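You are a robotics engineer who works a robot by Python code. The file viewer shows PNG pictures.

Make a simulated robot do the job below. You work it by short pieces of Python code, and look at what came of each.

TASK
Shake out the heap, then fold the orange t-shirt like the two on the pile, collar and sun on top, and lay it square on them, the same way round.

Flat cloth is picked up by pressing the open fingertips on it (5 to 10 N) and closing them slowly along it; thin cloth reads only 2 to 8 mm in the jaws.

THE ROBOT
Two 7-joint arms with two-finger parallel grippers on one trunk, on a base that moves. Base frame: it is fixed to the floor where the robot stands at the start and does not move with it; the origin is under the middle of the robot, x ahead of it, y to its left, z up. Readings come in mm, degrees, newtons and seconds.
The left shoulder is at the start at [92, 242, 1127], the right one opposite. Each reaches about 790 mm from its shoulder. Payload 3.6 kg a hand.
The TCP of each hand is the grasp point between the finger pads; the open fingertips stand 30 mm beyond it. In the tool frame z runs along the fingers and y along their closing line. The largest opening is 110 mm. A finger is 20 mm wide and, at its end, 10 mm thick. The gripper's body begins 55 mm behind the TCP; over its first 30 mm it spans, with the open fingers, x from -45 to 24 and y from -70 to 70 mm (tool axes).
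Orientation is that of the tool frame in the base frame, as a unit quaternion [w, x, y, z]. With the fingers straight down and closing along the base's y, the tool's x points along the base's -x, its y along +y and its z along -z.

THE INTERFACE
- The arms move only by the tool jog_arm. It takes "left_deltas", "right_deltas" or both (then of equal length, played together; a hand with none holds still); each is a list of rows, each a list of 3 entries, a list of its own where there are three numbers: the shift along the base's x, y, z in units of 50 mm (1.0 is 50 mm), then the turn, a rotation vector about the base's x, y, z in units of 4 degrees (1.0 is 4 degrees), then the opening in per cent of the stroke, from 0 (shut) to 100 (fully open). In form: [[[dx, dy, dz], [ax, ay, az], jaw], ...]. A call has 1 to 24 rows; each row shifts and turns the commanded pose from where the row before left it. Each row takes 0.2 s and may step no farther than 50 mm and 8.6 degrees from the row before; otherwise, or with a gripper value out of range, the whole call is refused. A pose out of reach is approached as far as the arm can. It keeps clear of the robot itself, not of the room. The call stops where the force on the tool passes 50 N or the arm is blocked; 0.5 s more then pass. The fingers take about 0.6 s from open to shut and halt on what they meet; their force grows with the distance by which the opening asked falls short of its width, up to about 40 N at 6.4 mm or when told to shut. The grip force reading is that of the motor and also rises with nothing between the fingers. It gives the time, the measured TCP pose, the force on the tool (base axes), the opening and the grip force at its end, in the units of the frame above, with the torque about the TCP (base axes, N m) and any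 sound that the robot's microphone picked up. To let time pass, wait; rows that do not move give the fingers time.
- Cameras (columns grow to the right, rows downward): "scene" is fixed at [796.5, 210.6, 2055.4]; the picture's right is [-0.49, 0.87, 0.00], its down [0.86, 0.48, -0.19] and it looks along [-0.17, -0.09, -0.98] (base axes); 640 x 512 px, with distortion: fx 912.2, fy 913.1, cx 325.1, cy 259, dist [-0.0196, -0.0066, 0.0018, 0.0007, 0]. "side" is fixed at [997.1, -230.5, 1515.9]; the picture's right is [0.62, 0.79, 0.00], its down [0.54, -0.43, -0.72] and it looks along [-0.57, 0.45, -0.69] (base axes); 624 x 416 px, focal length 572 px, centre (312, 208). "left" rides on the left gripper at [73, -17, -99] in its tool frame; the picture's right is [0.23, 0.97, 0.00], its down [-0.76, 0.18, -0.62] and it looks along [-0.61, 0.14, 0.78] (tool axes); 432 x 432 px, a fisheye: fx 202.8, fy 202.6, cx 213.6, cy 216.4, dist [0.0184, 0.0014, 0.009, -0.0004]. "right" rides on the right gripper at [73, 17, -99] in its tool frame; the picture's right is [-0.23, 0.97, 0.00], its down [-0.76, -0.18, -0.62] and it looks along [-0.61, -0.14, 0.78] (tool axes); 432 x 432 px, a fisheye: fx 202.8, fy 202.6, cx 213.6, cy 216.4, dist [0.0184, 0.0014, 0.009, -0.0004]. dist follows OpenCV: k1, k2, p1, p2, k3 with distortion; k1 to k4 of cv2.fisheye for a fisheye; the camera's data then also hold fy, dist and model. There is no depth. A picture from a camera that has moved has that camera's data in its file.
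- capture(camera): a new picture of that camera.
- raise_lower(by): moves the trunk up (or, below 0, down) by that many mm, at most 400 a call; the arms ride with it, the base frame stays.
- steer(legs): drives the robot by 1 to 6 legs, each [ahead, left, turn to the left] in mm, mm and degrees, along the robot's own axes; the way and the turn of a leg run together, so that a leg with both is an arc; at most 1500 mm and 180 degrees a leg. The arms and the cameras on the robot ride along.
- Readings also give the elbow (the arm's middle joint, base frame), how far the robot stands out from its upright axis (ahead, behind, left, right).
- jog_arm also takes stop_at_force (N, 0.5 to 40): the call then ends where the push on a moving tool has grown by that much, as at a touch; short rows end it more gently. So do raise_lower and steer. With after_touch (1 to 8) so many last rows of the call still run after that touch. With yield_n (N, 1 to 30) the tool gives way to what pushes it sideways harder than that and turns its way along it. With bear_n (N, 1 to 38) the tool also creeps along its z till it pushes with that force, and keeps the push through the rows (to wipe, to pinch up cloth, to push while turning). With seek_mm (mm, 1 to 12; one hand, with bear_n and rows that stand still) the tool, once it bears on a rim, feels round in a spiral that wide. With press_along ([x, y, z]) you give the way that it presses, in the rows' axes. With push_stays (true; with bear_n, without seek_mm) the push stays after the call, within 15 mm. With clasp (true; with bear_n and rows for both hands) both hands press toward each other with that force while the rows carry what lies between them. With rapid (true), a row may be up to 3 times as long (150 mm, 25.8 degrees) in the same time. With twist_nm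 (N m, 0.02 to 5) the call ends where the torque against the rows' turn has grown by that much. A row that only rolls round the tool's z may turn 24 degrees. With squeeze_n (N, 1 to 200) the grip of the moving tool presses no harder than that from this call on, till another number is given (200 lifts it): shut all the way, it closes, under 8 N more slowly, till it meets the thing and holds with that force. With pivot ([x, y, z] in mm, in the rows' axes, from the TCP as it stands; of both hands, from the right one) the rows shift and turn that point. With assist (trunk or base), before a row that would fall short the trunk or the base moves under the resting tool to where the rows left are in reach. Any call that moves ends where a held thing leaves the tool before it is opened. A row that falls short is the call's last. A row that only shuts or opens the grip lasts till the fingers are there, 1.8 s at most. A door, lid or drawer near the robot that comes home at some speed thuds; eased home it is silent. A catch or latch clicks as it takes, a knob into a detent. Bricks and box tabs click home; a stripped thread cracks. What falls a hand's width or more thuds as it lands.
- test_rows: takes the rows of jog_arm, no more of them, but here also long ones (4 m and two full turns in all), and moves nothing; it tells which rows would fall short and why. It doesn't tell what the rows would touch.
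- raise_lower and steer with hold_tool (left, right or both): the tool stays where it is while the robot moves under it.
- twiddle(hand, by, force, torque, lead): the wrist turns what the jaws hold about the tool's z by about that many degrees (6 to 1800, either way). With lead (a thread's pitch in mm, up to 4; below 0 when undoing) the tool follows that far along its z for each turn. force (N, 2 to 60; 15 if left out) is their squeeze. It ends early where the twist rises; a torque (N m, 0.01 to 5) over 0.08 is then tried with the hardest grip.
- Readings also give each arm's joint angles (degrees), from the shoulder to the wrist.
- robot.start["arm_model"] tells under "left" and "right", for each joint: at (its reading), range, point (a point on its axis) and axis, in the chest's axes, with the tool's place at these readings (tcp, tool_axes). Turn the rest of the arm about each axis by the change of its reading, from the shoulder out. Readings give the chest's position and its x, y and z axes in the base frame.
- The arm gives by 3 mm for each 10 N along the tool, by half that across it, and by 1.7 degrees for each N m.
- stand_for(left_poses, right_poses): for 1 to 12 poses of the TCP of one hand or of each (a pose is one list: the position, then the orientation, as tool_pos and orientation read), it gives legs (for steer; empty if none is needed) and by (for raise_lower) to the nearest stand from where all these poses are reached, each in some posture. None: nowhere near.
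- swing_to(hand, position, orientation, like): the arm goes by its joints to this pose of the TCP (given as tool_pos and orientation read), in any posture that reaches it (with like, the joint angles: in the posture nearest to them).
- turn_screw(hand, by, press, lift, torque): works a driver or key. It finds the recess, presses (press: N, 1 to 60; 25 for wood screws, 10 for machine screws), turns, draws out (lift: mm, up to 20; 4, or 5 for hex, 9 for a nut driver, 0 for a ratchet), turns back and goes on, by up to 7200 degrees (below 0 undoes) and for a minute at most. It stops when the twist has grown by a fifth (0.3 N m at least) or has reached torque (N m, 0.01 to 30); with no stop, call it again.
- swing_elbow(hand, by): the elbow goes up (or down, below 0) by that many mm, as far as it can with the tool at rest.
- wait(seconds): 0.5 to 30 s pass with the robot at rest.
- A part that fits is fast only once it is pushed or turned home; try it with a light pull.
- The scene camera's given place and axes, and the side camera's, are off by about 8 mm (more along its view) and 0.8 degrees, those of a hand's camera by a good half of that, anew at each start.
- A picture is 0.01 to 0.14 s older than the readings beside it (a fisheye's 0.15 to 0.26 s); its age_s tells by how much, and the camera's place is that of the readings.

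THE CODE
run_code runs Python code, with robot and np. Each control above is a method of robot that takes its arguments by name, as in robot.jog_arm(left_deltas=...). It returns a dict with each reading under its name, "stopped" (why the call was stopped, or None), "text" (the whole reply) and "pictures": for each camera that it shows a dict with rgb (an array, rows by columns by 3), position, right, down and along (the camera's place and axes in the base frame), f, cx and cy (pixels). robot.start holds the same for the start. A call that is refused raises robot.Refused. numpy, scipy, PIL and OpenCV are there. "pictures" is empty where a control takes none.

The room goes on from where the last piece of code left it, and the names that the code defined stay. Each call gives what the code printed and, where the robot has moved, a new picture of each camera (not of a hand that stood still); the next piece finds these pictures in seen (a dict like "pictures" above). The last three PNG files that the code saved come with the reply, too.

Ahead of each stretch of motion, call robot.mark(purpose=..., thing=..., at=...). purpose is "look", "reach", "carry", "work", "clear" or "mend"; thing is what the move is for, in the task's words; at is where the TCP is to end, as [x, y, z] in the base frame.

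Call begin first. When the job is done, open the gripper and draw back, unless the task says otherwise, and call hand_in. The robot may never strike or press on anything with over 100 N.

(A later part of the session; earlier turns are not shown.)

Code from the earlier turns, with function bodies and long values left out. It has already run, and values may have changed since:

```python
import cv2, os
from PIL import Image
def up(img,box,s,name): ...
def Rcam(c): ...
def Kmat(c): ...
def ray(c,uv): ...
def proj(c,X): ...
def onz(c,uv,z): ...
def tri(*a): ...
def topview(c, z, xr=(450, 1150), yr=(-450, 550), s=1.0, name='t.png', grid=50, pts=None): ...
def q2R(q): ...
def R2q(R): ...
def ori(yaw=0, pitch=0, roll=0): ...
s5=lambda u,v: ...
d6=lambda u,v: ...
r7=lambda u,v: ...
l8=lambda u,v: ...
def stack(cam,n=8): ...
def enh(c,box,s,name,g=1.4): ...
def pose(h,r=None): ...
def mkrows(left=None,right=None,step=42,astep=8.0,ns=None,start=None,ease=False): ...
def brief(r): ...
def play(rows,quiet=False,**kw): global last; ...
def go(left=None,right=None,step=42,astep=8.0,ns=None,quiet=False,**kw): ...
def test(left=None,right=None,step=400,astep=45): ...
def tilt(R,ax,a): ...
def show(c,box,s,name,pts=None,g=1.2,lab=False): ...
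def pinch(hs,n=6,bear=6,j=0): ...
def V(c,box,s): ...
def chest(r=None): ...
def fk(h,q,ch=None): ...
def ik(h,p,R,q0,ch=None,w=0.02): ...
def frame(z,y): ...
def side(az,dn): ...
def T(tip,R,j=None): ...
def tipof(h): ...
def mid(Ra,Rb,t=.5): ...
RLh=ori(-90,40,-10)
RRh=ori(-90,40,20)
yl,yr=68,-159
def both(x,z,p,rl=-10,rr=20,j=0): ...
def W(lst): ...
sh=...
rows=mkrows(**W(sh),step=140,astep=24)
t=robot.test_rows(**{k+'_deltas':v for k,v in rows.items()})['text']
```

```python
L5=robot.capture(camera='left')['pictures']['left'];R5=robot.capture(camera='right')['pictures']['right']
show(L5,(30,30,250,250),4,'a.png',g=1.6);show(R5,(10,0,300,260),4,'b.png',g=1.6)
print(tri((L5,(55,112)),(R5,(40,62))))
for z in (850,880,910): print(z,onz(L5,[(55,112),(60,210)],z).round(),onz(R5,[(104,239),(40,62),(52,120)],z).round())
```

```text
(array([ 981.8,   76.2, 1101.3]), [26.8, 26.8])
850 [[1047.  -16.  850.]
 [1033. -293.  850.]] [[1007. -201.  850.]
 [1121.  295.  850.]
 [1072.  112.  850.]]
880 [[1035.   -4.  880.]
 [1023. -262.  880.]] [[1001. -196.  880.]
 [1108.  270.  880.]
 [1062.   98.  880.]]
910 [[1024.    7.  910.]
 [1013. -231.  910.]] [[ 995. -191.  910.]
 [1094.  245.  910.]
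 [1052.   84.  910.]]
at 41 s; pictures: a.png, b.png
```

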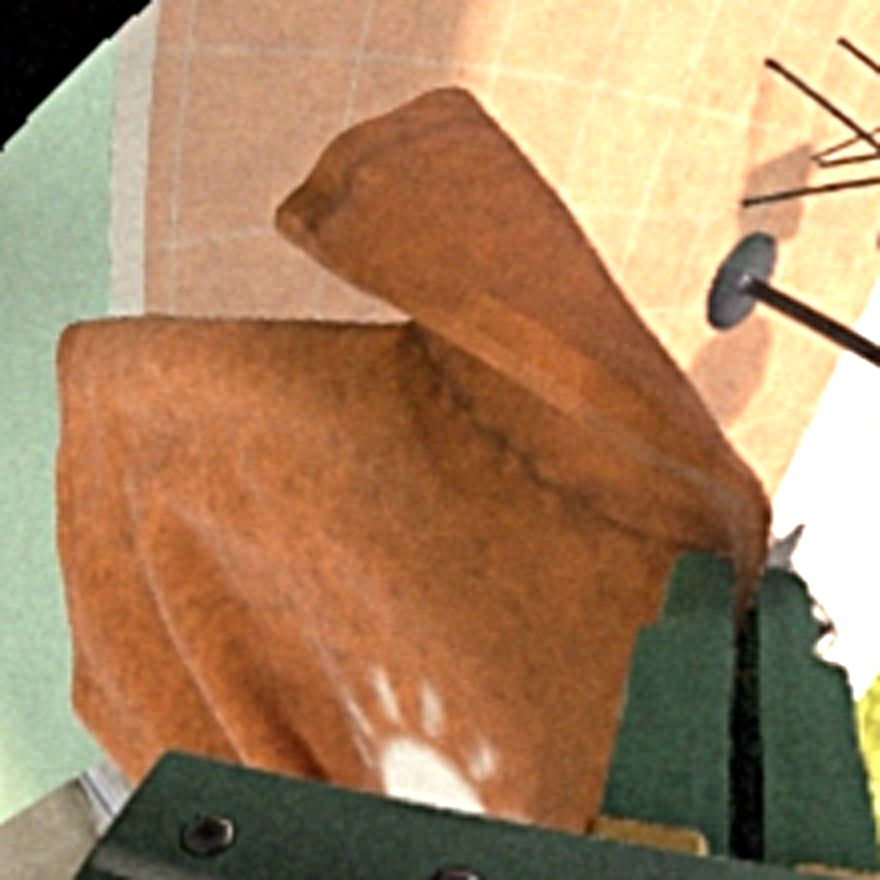

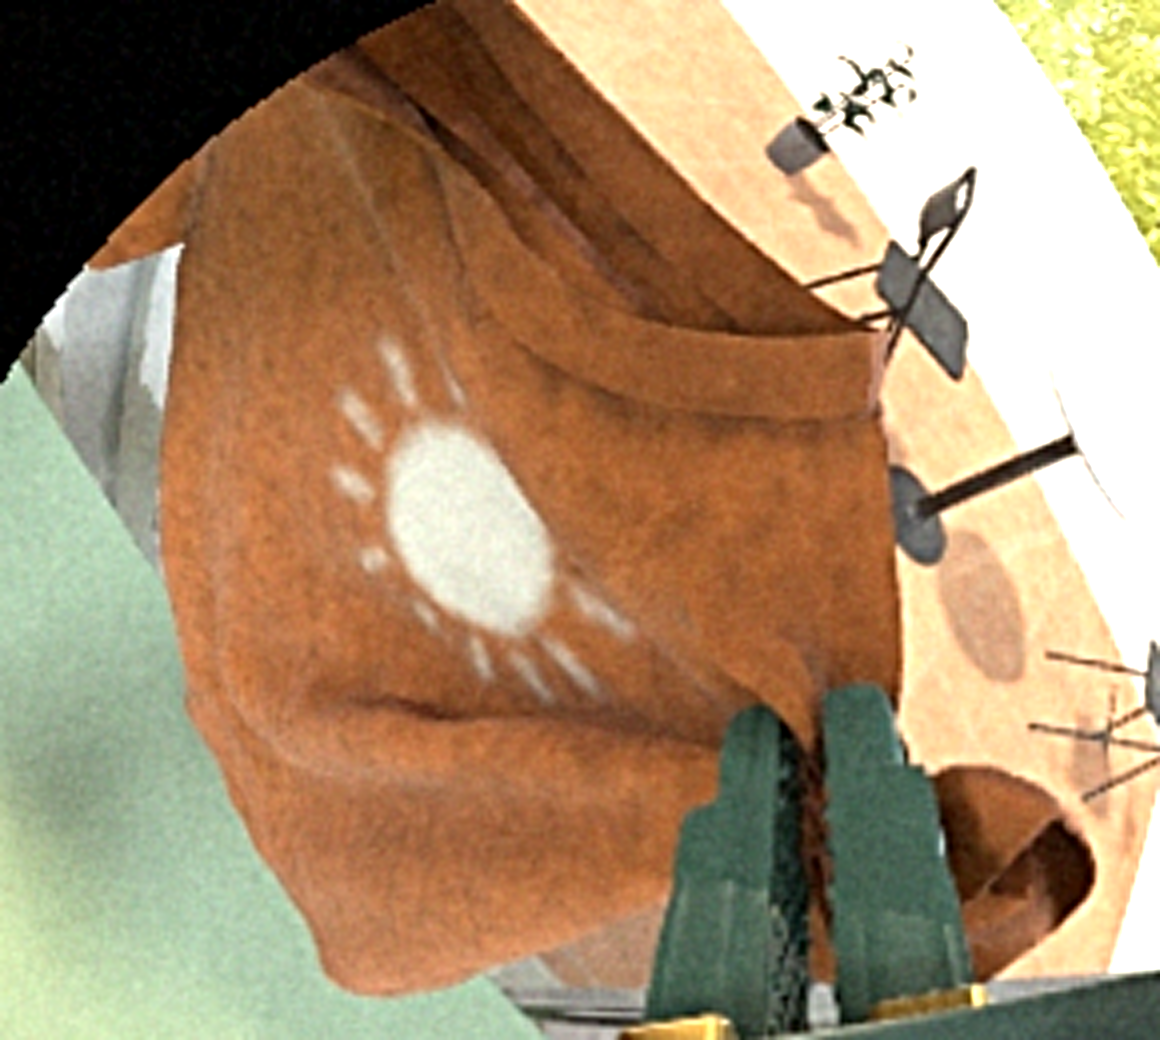

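```python
def planeview(c,x,yr=(-350,250),zr=(760,1320),s=1.3):
    zs=np.arange(zr[1],zr[0],-1/s); ys=np.arange(yr[1],yr[0],-1/s)
    Z,Y=np.meshgrid(zs,ys,indexing='ij')
    uv=proj(c,np.c_[np.full(Z.size,x),Y.ravel(),Z.ravel()]).reshape(Z.shape+(2,)).astype(np.float32)
    im=np.ascontiguousarray(cv2.remap(c['rgb'],uv[...,0],uv[...,1],cv2.INTER_CUBIC))
    for z in range(800,zr[1],50):
        cv2.putText(im,str(z),(2,int((zr[1]-z)*s)+4),0,0.4,(255,255,255),1)
        for y in range(yr[0],yr[1],50): cv2.drawMarker(im,(int((yr[1]-y)*s),int((zr[1]-z)*s)),(0,0,255),cv2.MARKER_CROSS,5,1)
    for y in range(yr[0],yr[1],50): cv2.putText(im,str(y),(int((yr[1]-y)*s)-12,12),0,0.4,(255,255,255),1)
    return im
L5=robot.capture(camera='left')['pictures']['left'];R5=robot.capture(camera='right')['pictures']['right']
Image.fromarray(np.hstack([planeview(L5,1015),planeview(R5,1015)])).save('a.png')
```

```text
at 41 s; pictures: a.png
```

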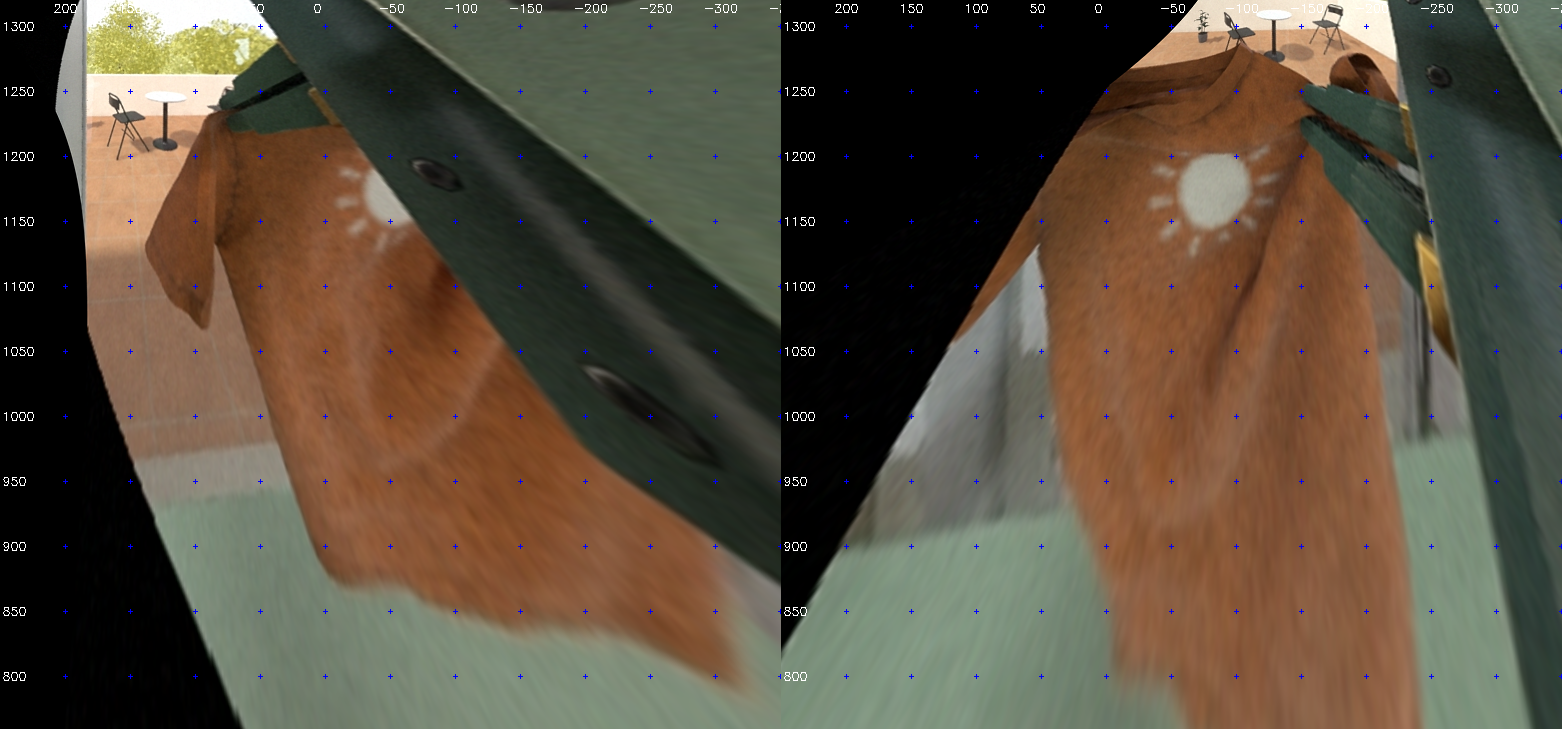

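```python
Lp=[(1000,70,1198,60),(945,72,1152,55),(805,74,1022,45),(685,76,905,30),(625,76,842,12)]
Rp=[(1000,-156,1168,60),(950,-154,1124,55),(820,-152,1005,45),(708,-150,897,30),(653,-150,842,12)]
mv=dict(left=[T(a[:3],ori(-90,a[3],-10),0) for a in Lp],right=[T(a[:3],ori(-90,a[3],20),0) for a in Rp])
rows=mkrows(**mv,step=32);print(len(rows['left']))
t=robot.test_rows(**{k+'_deltas':v for k,v in rows.items()})['text'];print(t)
if t.startswith('every'):
    robot.mark(purpose="work",thing="orange t-shirt (lay flat, face down)",at=[590,80,835])
    play(rows)
```

```text
20
every row is in reach
t 46.5 stopped None
left [618.8, 81.0, 871.1] z [ 0.21 -0.17 -0.96] y [0.98 0.04 0.2 ] F [-0.1, -0.5, 0.0] open 2.2 grip 37.2 q [84.7, 44.4, -88.7, 135.6, 91.4, -97.6, 32.6] elb [553.0, 402.1, 1056.0]
right [646.1, -160.0, 869.6] z [ 0.22  0.33 -0.92] y [ 0.98 -0.07  0.2 ] F [0.1, 0.9, 0.3] open 5.9 grip 32.0 q [101.8, 49.4, -108.4, 132.2, -133.4, 65.8, -15.8] elb [550.0, -498.0, 1118.0]
left joints allow a turn about the tool's z of: [200.0, -140.0] | right joints allow a turn about the tool's z of: [230.0, -190.0] | trunk travel left (down, up): [-244.0, 519.0] | robot x, y, heading: [233.0, -40.8, 0.3] | chest position: [304.4, -38.6, 1130.8]
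at 47 s; pictures: scene, right, left, side
```

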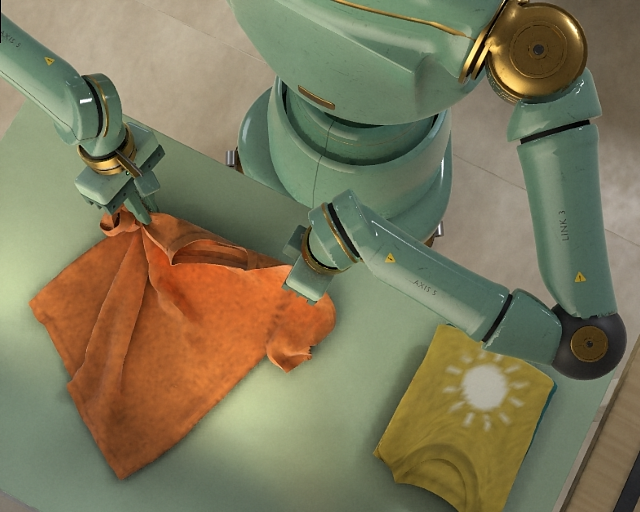

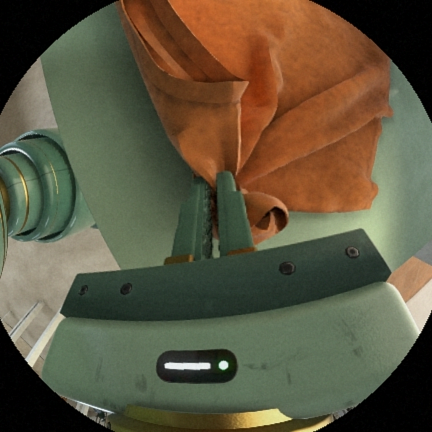

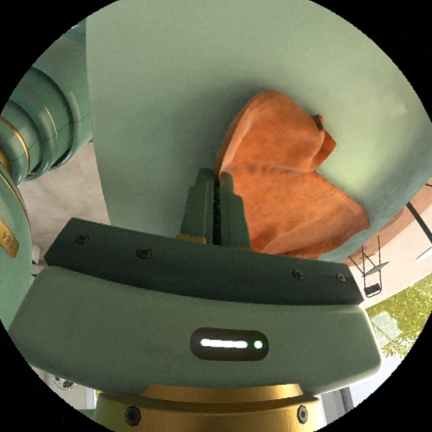

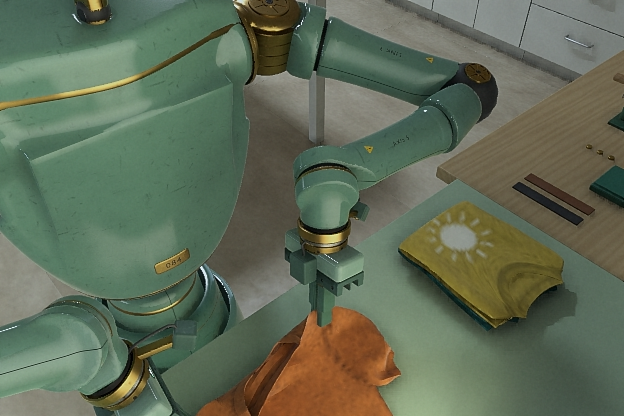

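```python
S6=stack('scene',4)
topview(S6,800,xr=(500,1080),yr=(-400,250),s=1.8,name='a.png')
show(seen['right'],(110,0,410,270),4,'b.png')
show(S6,(70,170,220,300),7,'c.png')
```

```text
at 47 s; pictures: a.png, b.png, c.png
```

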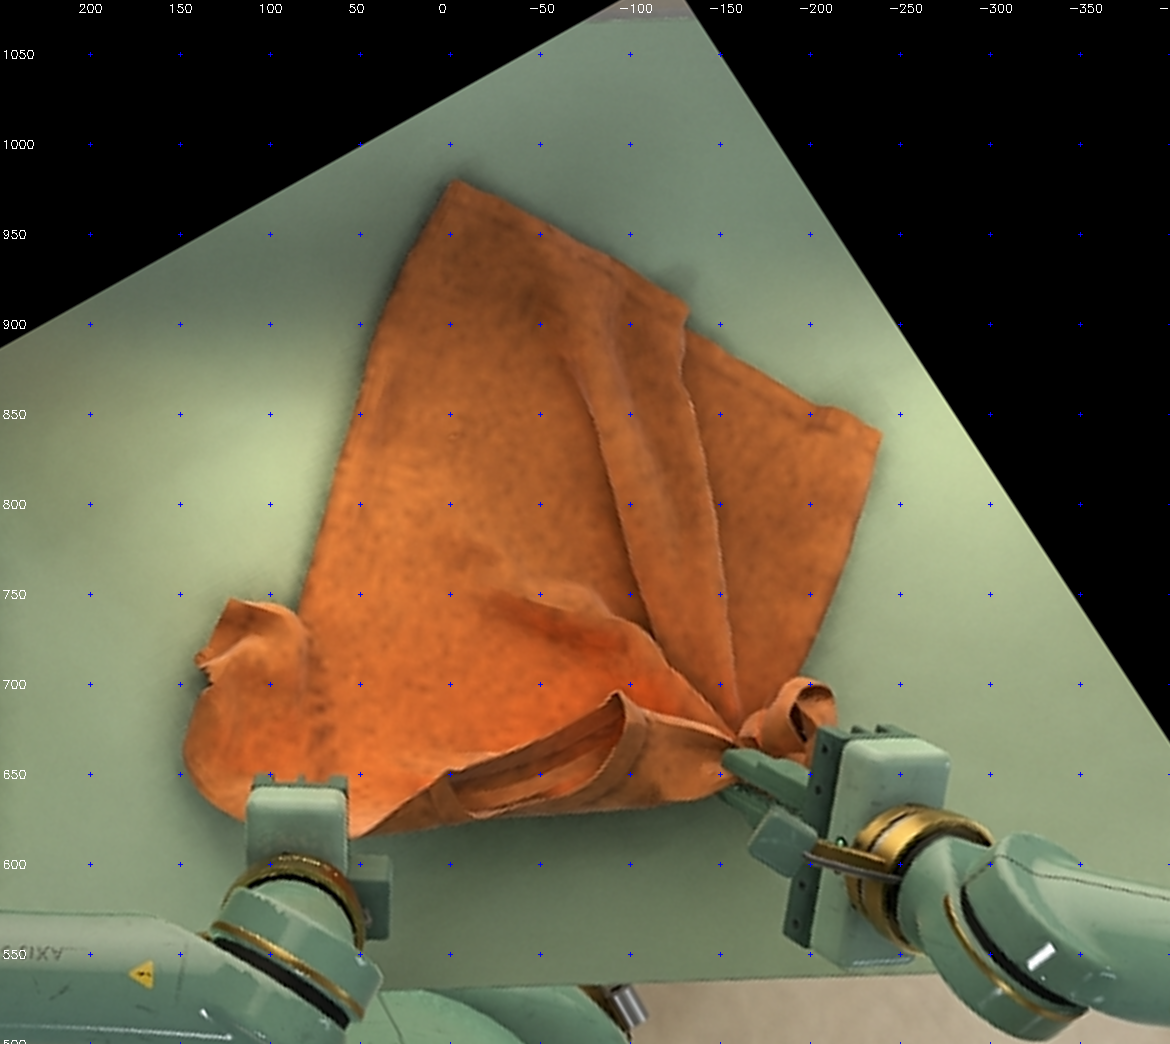

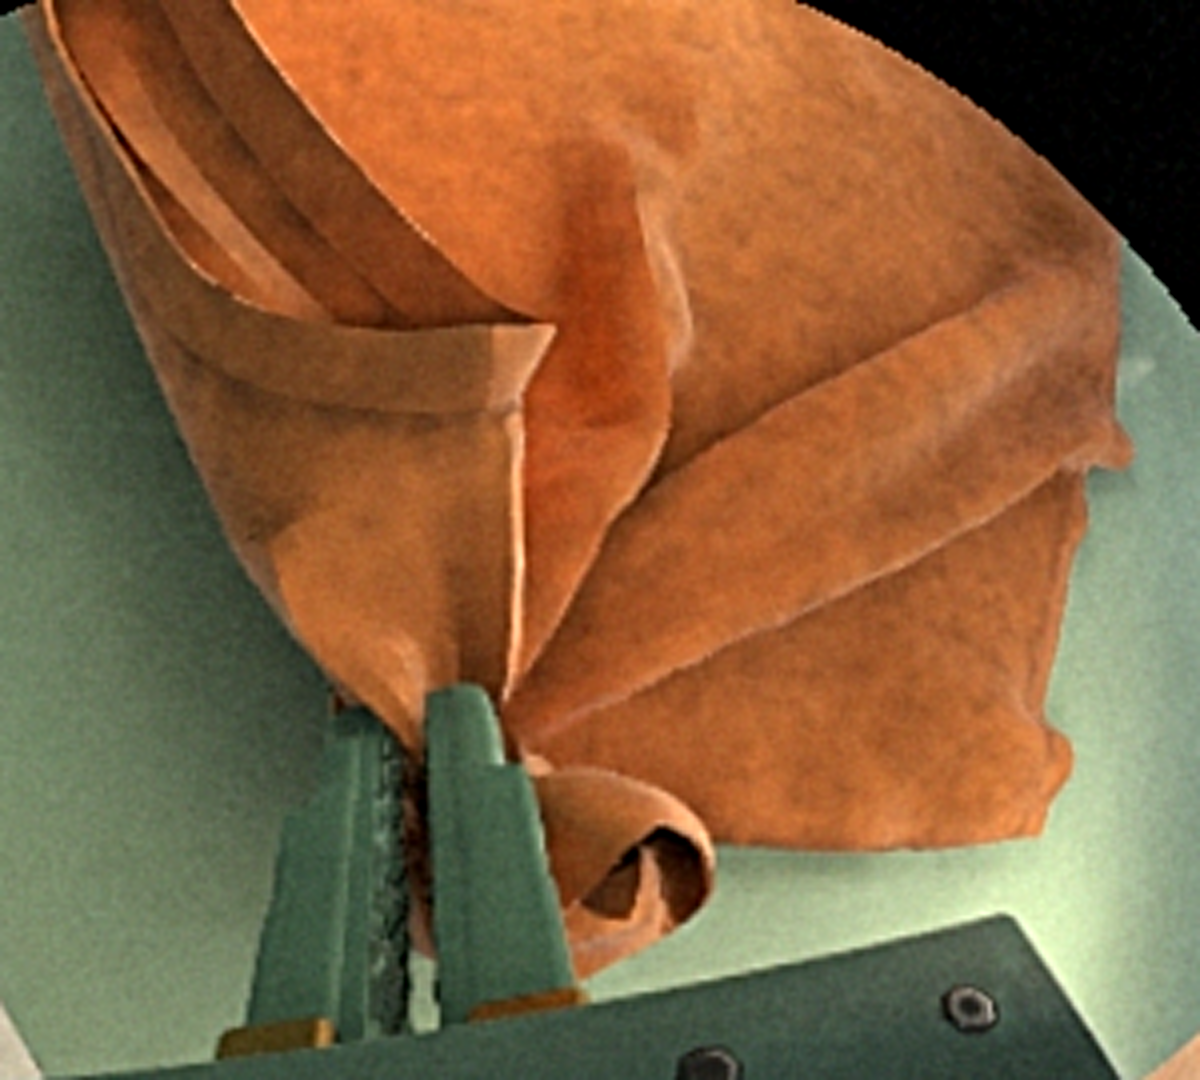

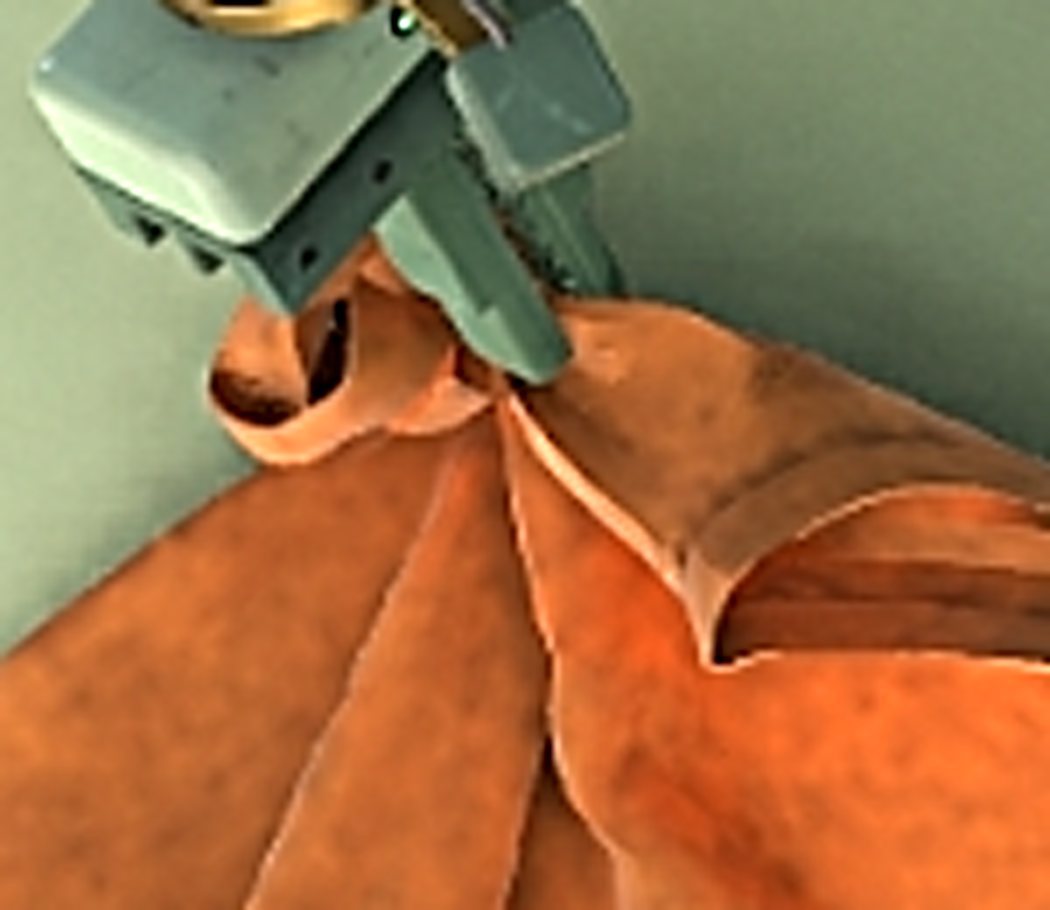

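```python
p,R=pose('right'); z=R.apply([0,0,1])
robot.mark(purpose="mend",thing="orange t-shirt (free the bunched right shoulder)",at=(p+[-20,-30,85]).tolist())
go(right=[(p+[-5,0,-15],None,0),(None,None,45),(p+[-15,-15,30],None,55),(p+[-20,-30,85],ori(-90,5,8),55)],ns=[1,2,2,2])
```

```text
t 59.3 stopped None
left [618.9, 81.1, 871.1] z [ 0.21 -0.17 -0.96] y [0.98 0.04 0.2 ] F [-0.3, 0.0, 0.0] open 2.2 grip 36.9 q [84.8, 44.5, -88.7, 135.6, 91.5, -97.6, 32.6] elb [554.0, 402.0, 1056.1]
right [626.3, -189.7, 954.1] z [ 0.09  0.14 -0.99] y [ 1.   -0.01  0.09] F [-0.1, 0.0, -0.1] open 61.0 grip 0.2 q [119.3, 48.6, -106.0, 133.3, -112.2, 85.2, -30.7] elb [545.0, -495.1, 1187.2]
right joints allow a turn about the tool's z of: [240.0, -140.0] | trunk travel left (down, up): [-244.0, 519.0] | robot x, y, heading: [233.0, -40.8, 0.3] | chest position: [304.5, -38.6, 1130.3]
at 59 s; pictures: scene, right, side
```

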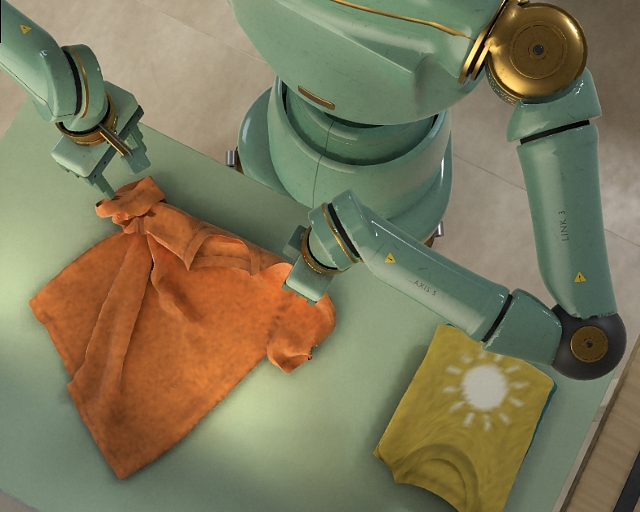

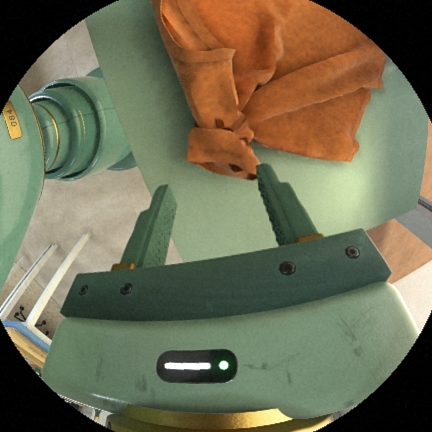

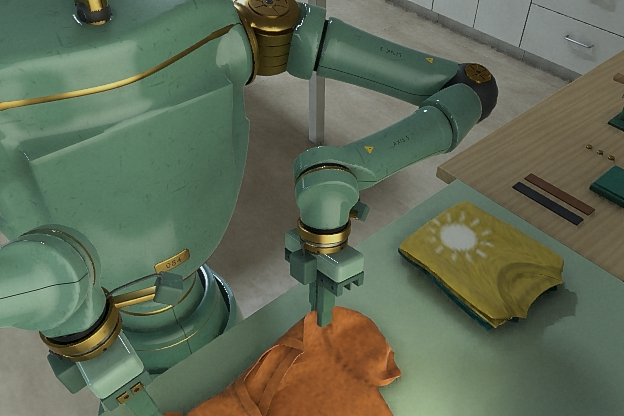

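```python
S7=stack('scene',5);R7=stack('right',5)
show(S7,(80,160,210,290),8,'a.png');show(R7,(165,40,305,190),7,'b.png')
```

```text
at 59 s; pictures: a.png, b.png
```

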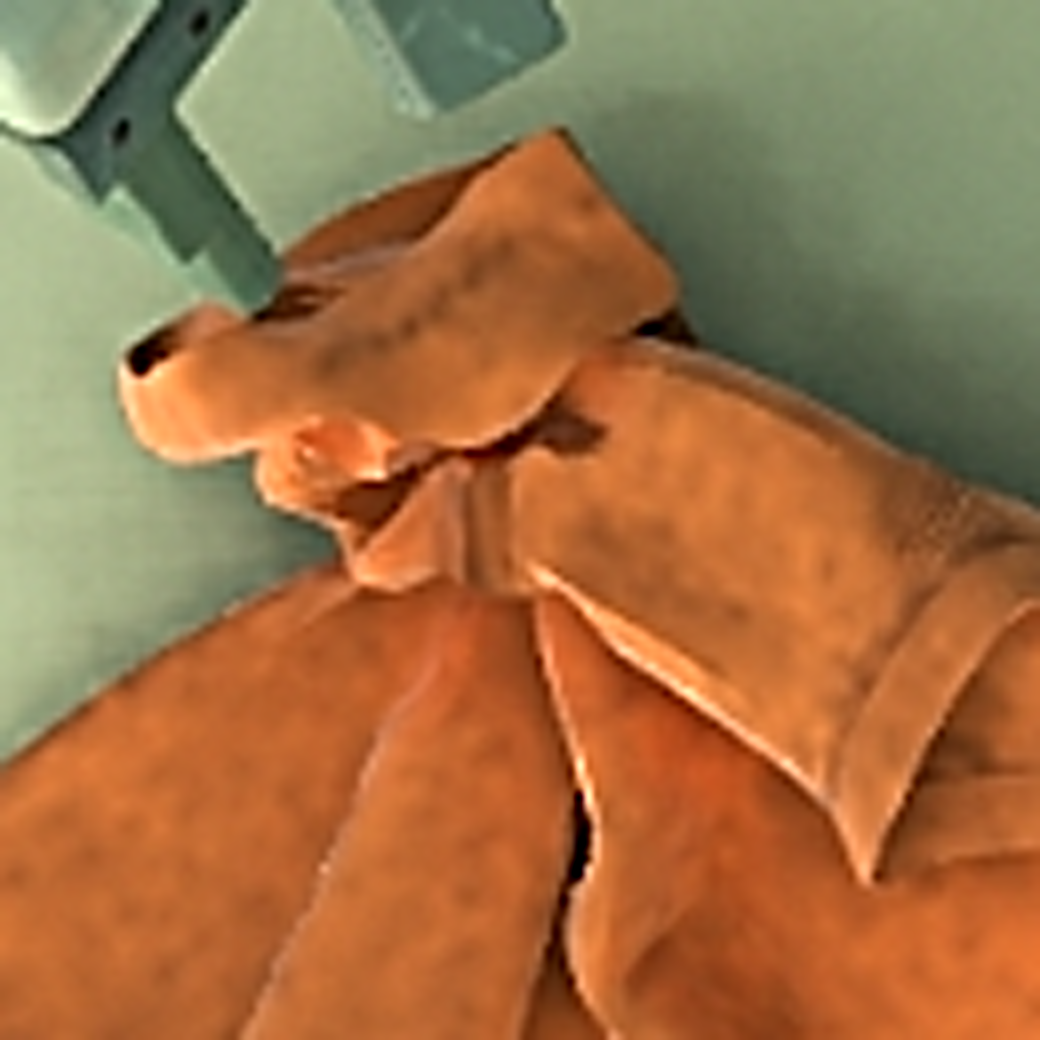

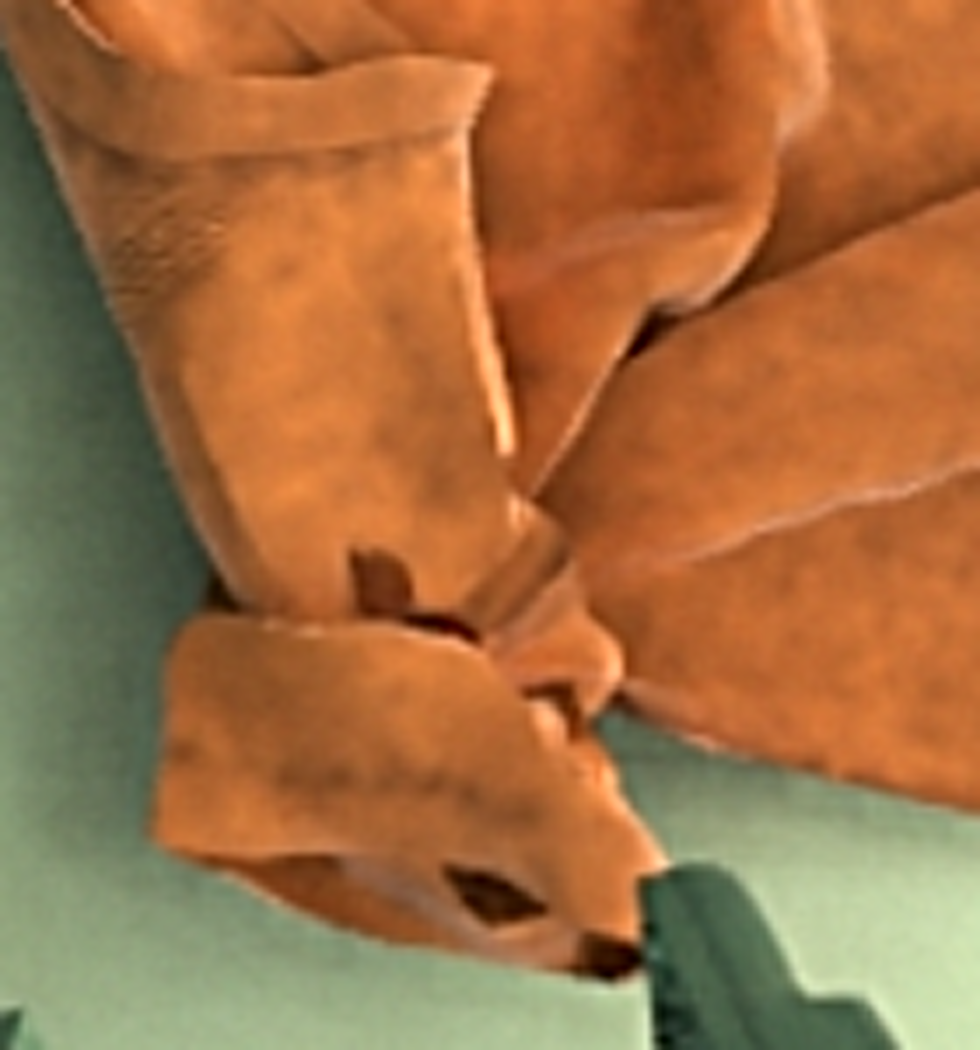

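```python
def rside(az,dn): # fingers toward +y (az: toward +x), closing along x, camera on top
    a=np.radians(az);d=np.radians(dn)
    return frame([np.sin(a)*np.cos(d),np.cos(a)*np.cos(d),-np.sin(d)],[np.cos(a),-np.sin(a),0])
RLu=ori(-90,25,-20)
mv=dict(left=[T((680,55,980),ori(-90,15,-12),0),T((740,35,1150),ori(-90,20,-16),0),T((770,30,1300),RLu,0)],
        right=[T((660,-215,1000),rside(5,62),55),T((710,-215,1070),rside(10,38),55),T((740,-190,1110),rside(12,15),55)])
rows=mkrows(**mv,step=42)
t=robot.test_rows(**{k+'_deltas':v for k,v in rows.items()})['text'];print(t)
if t.startswith('every'):
    robot.mark(purpose="mend",thing="orange t-shirt (shake the bunched sleeve free)",at=[757,39,1326])
    r=play(rows)
    sh=[T((770,30,z),RLu,0) for z in (1375,1375,1270,1270,1375,1375,1270,1270,1375,1375,1300,1300)]
    rows=mkrows(left=sh,step=140,astep=24)
    t=robot.test_rows(left_deltas=rows['left'])['text'];print(t)
    if t.startswith('every'): play(rows,rapid=True)
```

```text
every row is in reach
t 63.1 stopped None
left [757.4, 38.2, 1324.5] z [ 0.42 -0.31 -0.85] y [0.91 0.14 0.4 ] F [-0.3, 0.1, -0.6] open 2.2 grip 36.9 q [136.9, 21.5, -72.3, 73.5, 144.1, -120.4, 15.9] elb [561.8, 293.0, 1308.1]
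right [734.5, -218.7, 1117.9] z [ 0.2   0.94 -0.26] y [ 0.98 -0.21 -0.  ] F [0.6, -0.1, 0.2] open 61.0 grip 0.1 q [99.4, 69.9, -79.7, 110.4, -43.5, 50.4, -73.2] elb [461.1, -562.0, 1127.1]
left joints allow a turn about the tool's z of: [220.0, -180.0] | right joints allow a turn about the tool's z of: [280.0, -110.0] | trunk travel left (down, up): [-244.0, 519.0] | robot x, y, heading: [233.0, -40.8, 0.3] | chest position: [304.3, -38.7, 1131.1]
every row is in reach
t 67.4 stopped None
left [757.1, 40.5, 1326.5] z [ 0.43 -0.31 -0.85] y [0.91 0.14 0.4 ] F [-0.3, 0.0, -0.7] open 2.2 grip 36.9 q [136.3, 21.8, -71.3, 73.6, 143.8, -120.9, 16.1] elb [562.0, 294.9, 1306.0]
right [734.5, -218.6, 1117.9] z [ 0.2   0.94 -0.26] y [ 0.98 -0.21 -0.  ] F [0.4, 0.1, 0.6] open 61.0 grip 0.0 q [99.3, 69.8, -79.7, 110.4, -43.5, 50.3, -73.3] elb [461.1, -562.0, 1128.0]
left joints allow a turn about the tool's z of: [220.0, -180.0] | trunk travel left (down, up): [-244.0, 519.0] | robot x, y, heading: [233.0, -40.8, 0.3] | chest position: [304.1, -38.6, 1131.8]
at 68 s; pictures: scene, right, left, side
```

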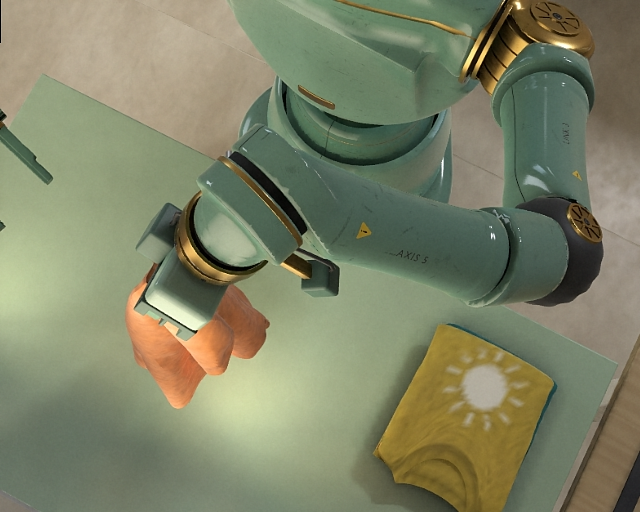

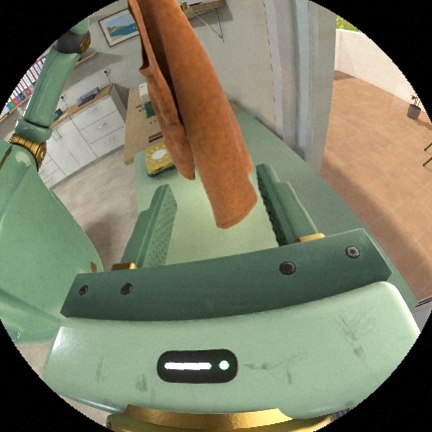

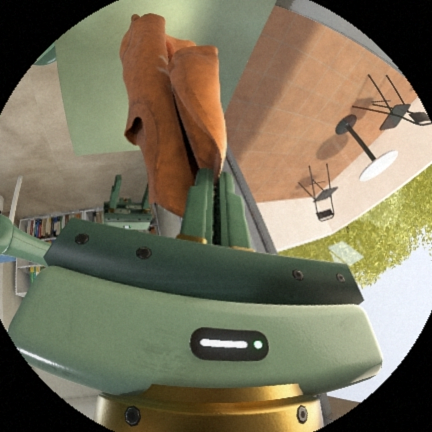

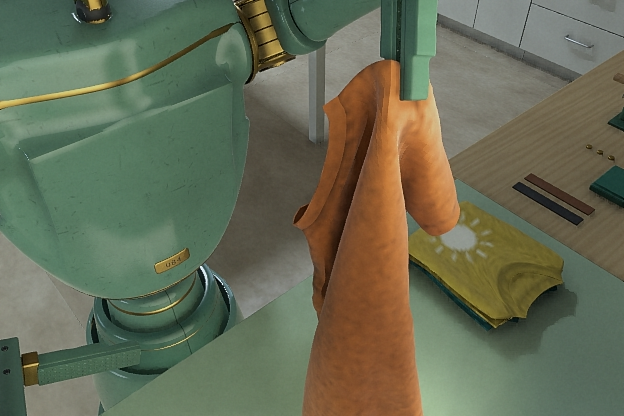

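```python
R8=stack('right',4);L8=stack('left',4);D8=stack('side',4)
show(R8,(110,0,280,240),5,'a.png');show(L8,(105,0,245,220),5,'b.png');show(D8,(280,50,470,416),3,'c.png',g=1.5)
```

```text
at 69 s; pictures: a.png, b.png, c.png
```

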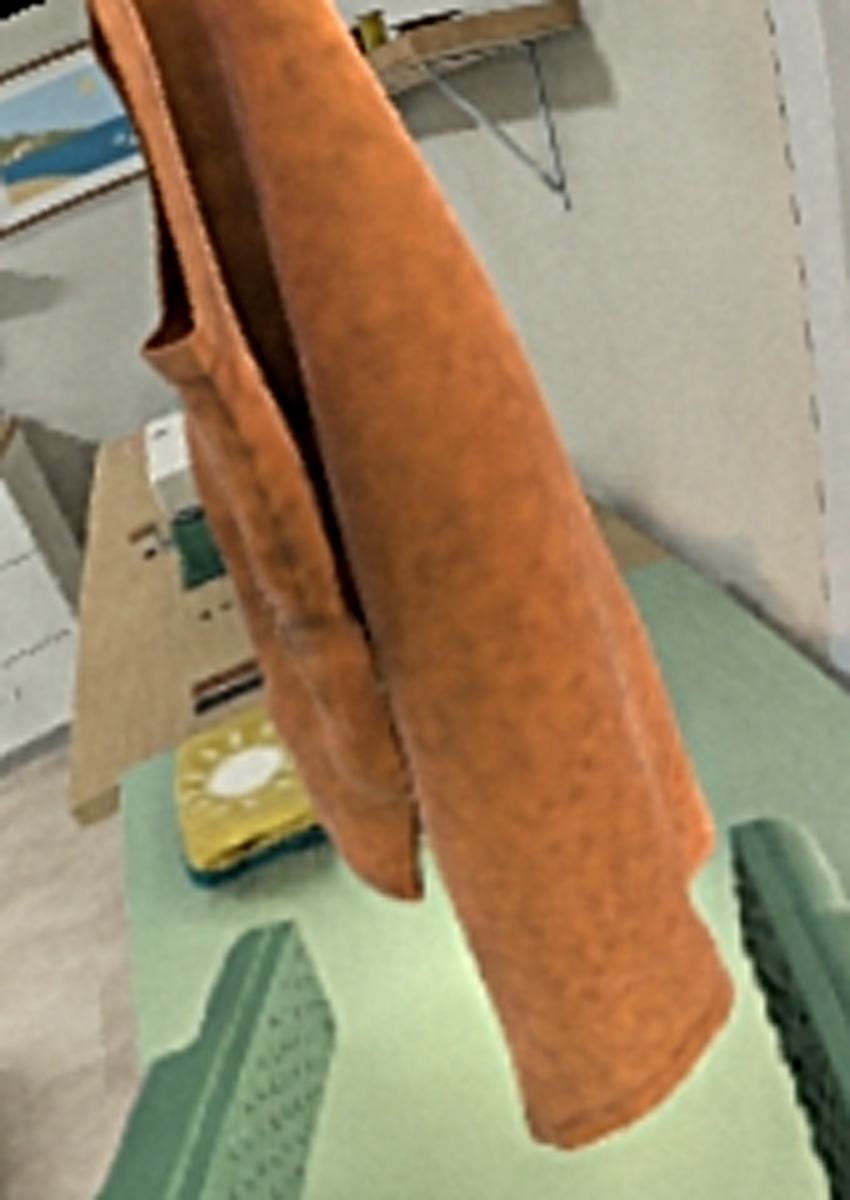

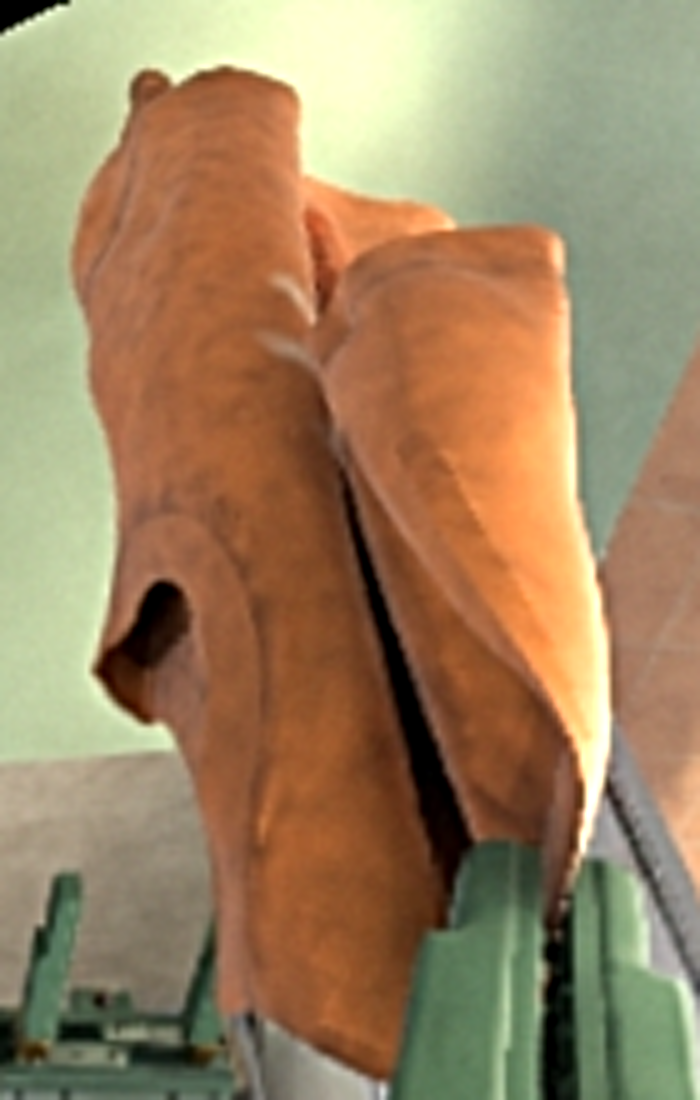

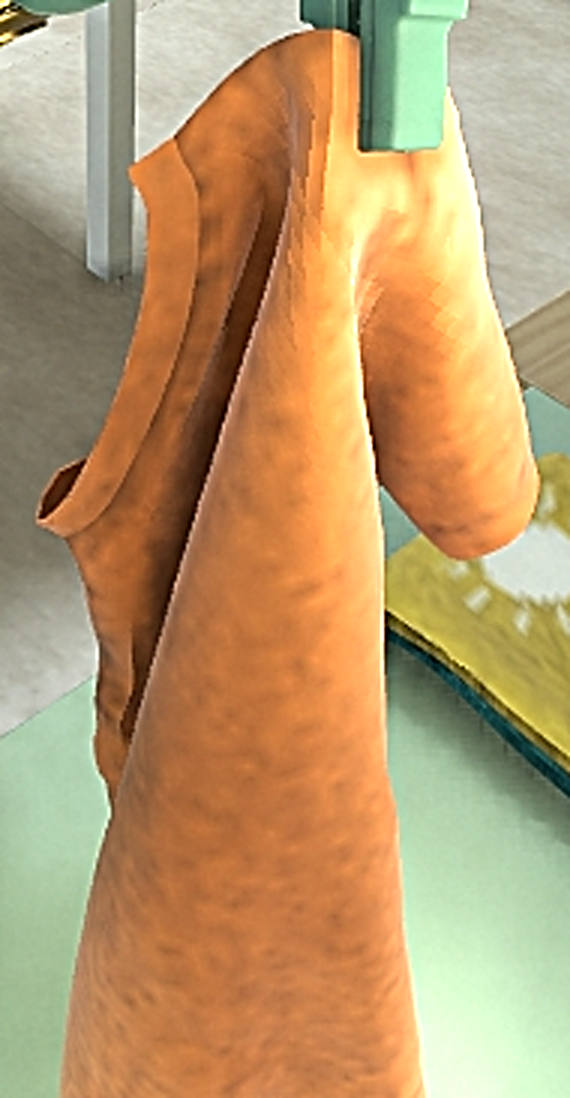

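```python
r_=V(R8,(110,0),5);l_=V(L8,(105,0),5);d_=V(D8,(280,50),3)
a=tri(r_(145,350),l_(95,670),d_(38,518));print('tip2',a, tri(r_(145,350),l_(95,670)))
print('tip1',tri(l_(225,1010),d_(130,168)))
print('base',tri(r_(195,385),d_(65,540)))
print('shoulder',tri(r_(305,625),l_(88,300),d_(98,710)),tri(r_(305,625),l_(88,300)),tri(r_(305,625),d_(98,710)))
print('cuff',tri(r_(415,895),l_(150,72)))
# body fold silhouettes: rays as lines in plan
def plan(cuv,z): return onz(cuv[0],[cuv[1]],z)[0].round()
for z in (1080,1100,1120,1140):
    print(z,'side:seam',plan(d_(95,650),z),'fold left edge',plan(d_(150,700),z),plan(d_(100,850),z))
for uv in [(270,550),(340,550),(580,500)]:
    d=ray(R8,[r_(*uv)[1]])[0]
    print(uv,[ (R8['position']+d*(y-R8['position'][1])/d[1]).round() for y in (-40,-10,20)])
S8=stack('scene',3); show(S8,(110,250,290,420),5,'a.png',[a[0]])
```

```text
tip2 (array([ 712.2,  -26.1, 1175.5]), [9.3, 5.6, 7.5]) (array([ 709.9,  -14.1, 1182.6]), [2.8, 2.8])
tip1 (array([ 727.7,   -7.7, 1284. ]), [1.8, 1.8])
base (array([ 719.4,  -27.1, 1168. ]), [4.2, 4.2])
shoulder (array([ 709.7,   17.2, 1061.2]), [15.0, 15.1, 21.6]) (array([ 710.8,   35.4, 1068.1]), [4.2, 4.2]) (array([ 722.1,  -16.9, 1087.7]), [5.1, 5.1])
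cuff (array([715.8,  80.8, 896.5]), [4.3, 4.3])
1080 side:seam [ 7.03e+02 -1.00e+00  1.08e+03] fold left edge [ 730.    0. 1080.] [ 765.  -48. 1080.]
1100 side:seam [ 716.  -11. 1100.] fold left edge [ 743.  -11. 1100.] [ 776.  -56. 1100.]
1120 side:seam [ 730.  -22. 1120.] fold left edge [ 755.  -21. 1120.] [ 787.  -65. 1120.]
1140 side:seam [ 743.  -32. 1140.] fold left edge [ 767.  -32. 1140.] [ 797.  -73. 1140.]
(270, 550) [array([ 719.,  -40., 1125.]), array([ 717.,  -10., 1115.]), array([ 715.,   20., 1104.])]
(340, 550) [array([ 735.,  -40., 1118.]), array([ 735.,  -10., 1107.]), array([ 735.,   20., 1096.])]
(580, 500) [array([ 799.,  -40., 1110.]), array([ 807.,  -10., 1098.]), array([ 814.,   20., 1086.])]
at 69 s; pictures: a.png
```

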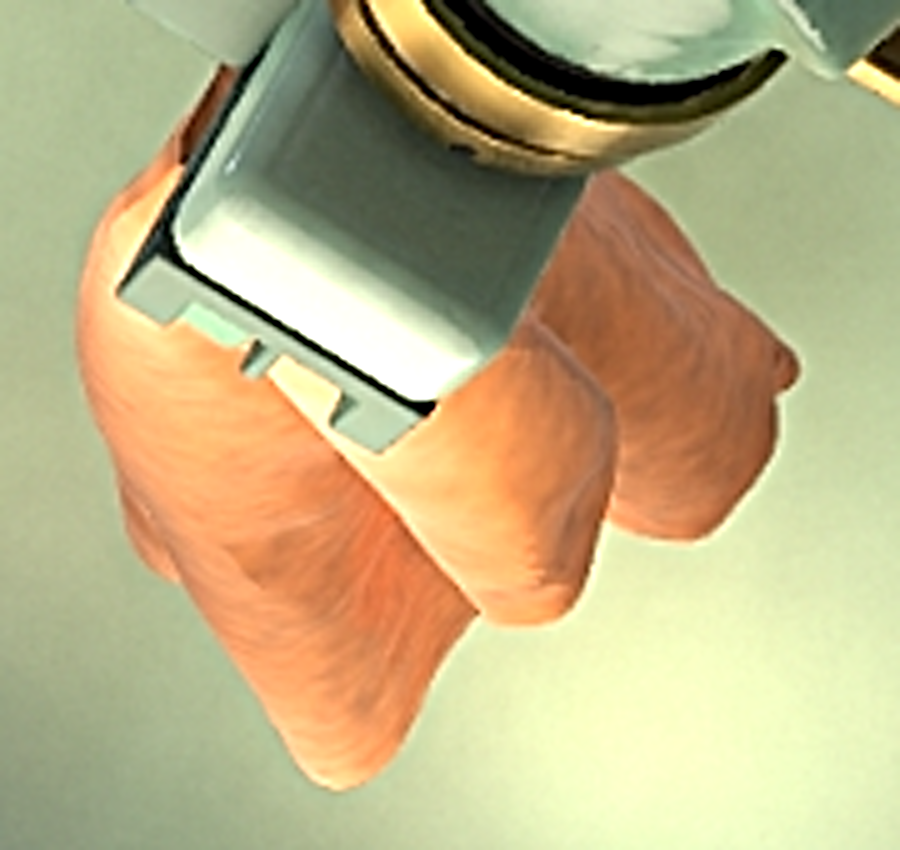

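```python
RS=rside(35,6); zS=RS.apply([0,0,1]); seam=np.array([715,-2,1113.])
mv=dict(right=[(seam-85*zS,RS,40)])
rows=mkrows(**mv,step=30)
t=robot.test_rows(right_deltas=rows['right']+[[(zS*40/50).tolist(),[0,0,0],40]]*2)['text'];print(t)
if t.startswith('every'):
    robot.mark(purpose="reach",thing="orange t-shirt (right shoulder)",at=(seam-7*zS).tolist())
    play(rows)
    R9=stack('right',3);L9=stack('left',3);D9=stack('side',3)
    show(R9,(90,0,330,260),4,'a.png',[seam]);show(L9,(105,0,245,240),5,'b.png',[seam]);show(D9,(160,50,470,416),3,'c.png',[seam],g=1.5)
```

```text
every row is in reach
t 70.7 stopped None
left [756.9, 39.7, 1326.9] z [ 0.43 -0.31 -0.85] y [0.91 0.14 0.4 ] F [-0.2, -0.4, -0.6] open 2.2 grip 36.7 q [136.4, 21.7, -71.3, 73.5, 143.8, -121.0, 16.1] elb [562.2, 294.0, 1306.1]
right [668.3, -70.6, 1122.3] z [ 0.56  0.82 -0.11] y [ 0.82 -0.57  0.  ] F [0.8, 0.0, 0.7] open 44.0 grip 0.1 q [148.3, 40.7, -136.5, 143.8, -13.0, -44.8, -30.3] elb [512.1, -467.9, 1295.1]
right joints allow a turn about the tool's z of: [0.0, 0.0] | trunk travel left (down, up): [-244.0, 519.0] | robot x, y, heading: [233.0, -40.8, 0.3] | chest position: [303.9, -38.9, 1131.6]
at 71 s; pictures: scene, right, side, a.png, b.png, c.png
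```

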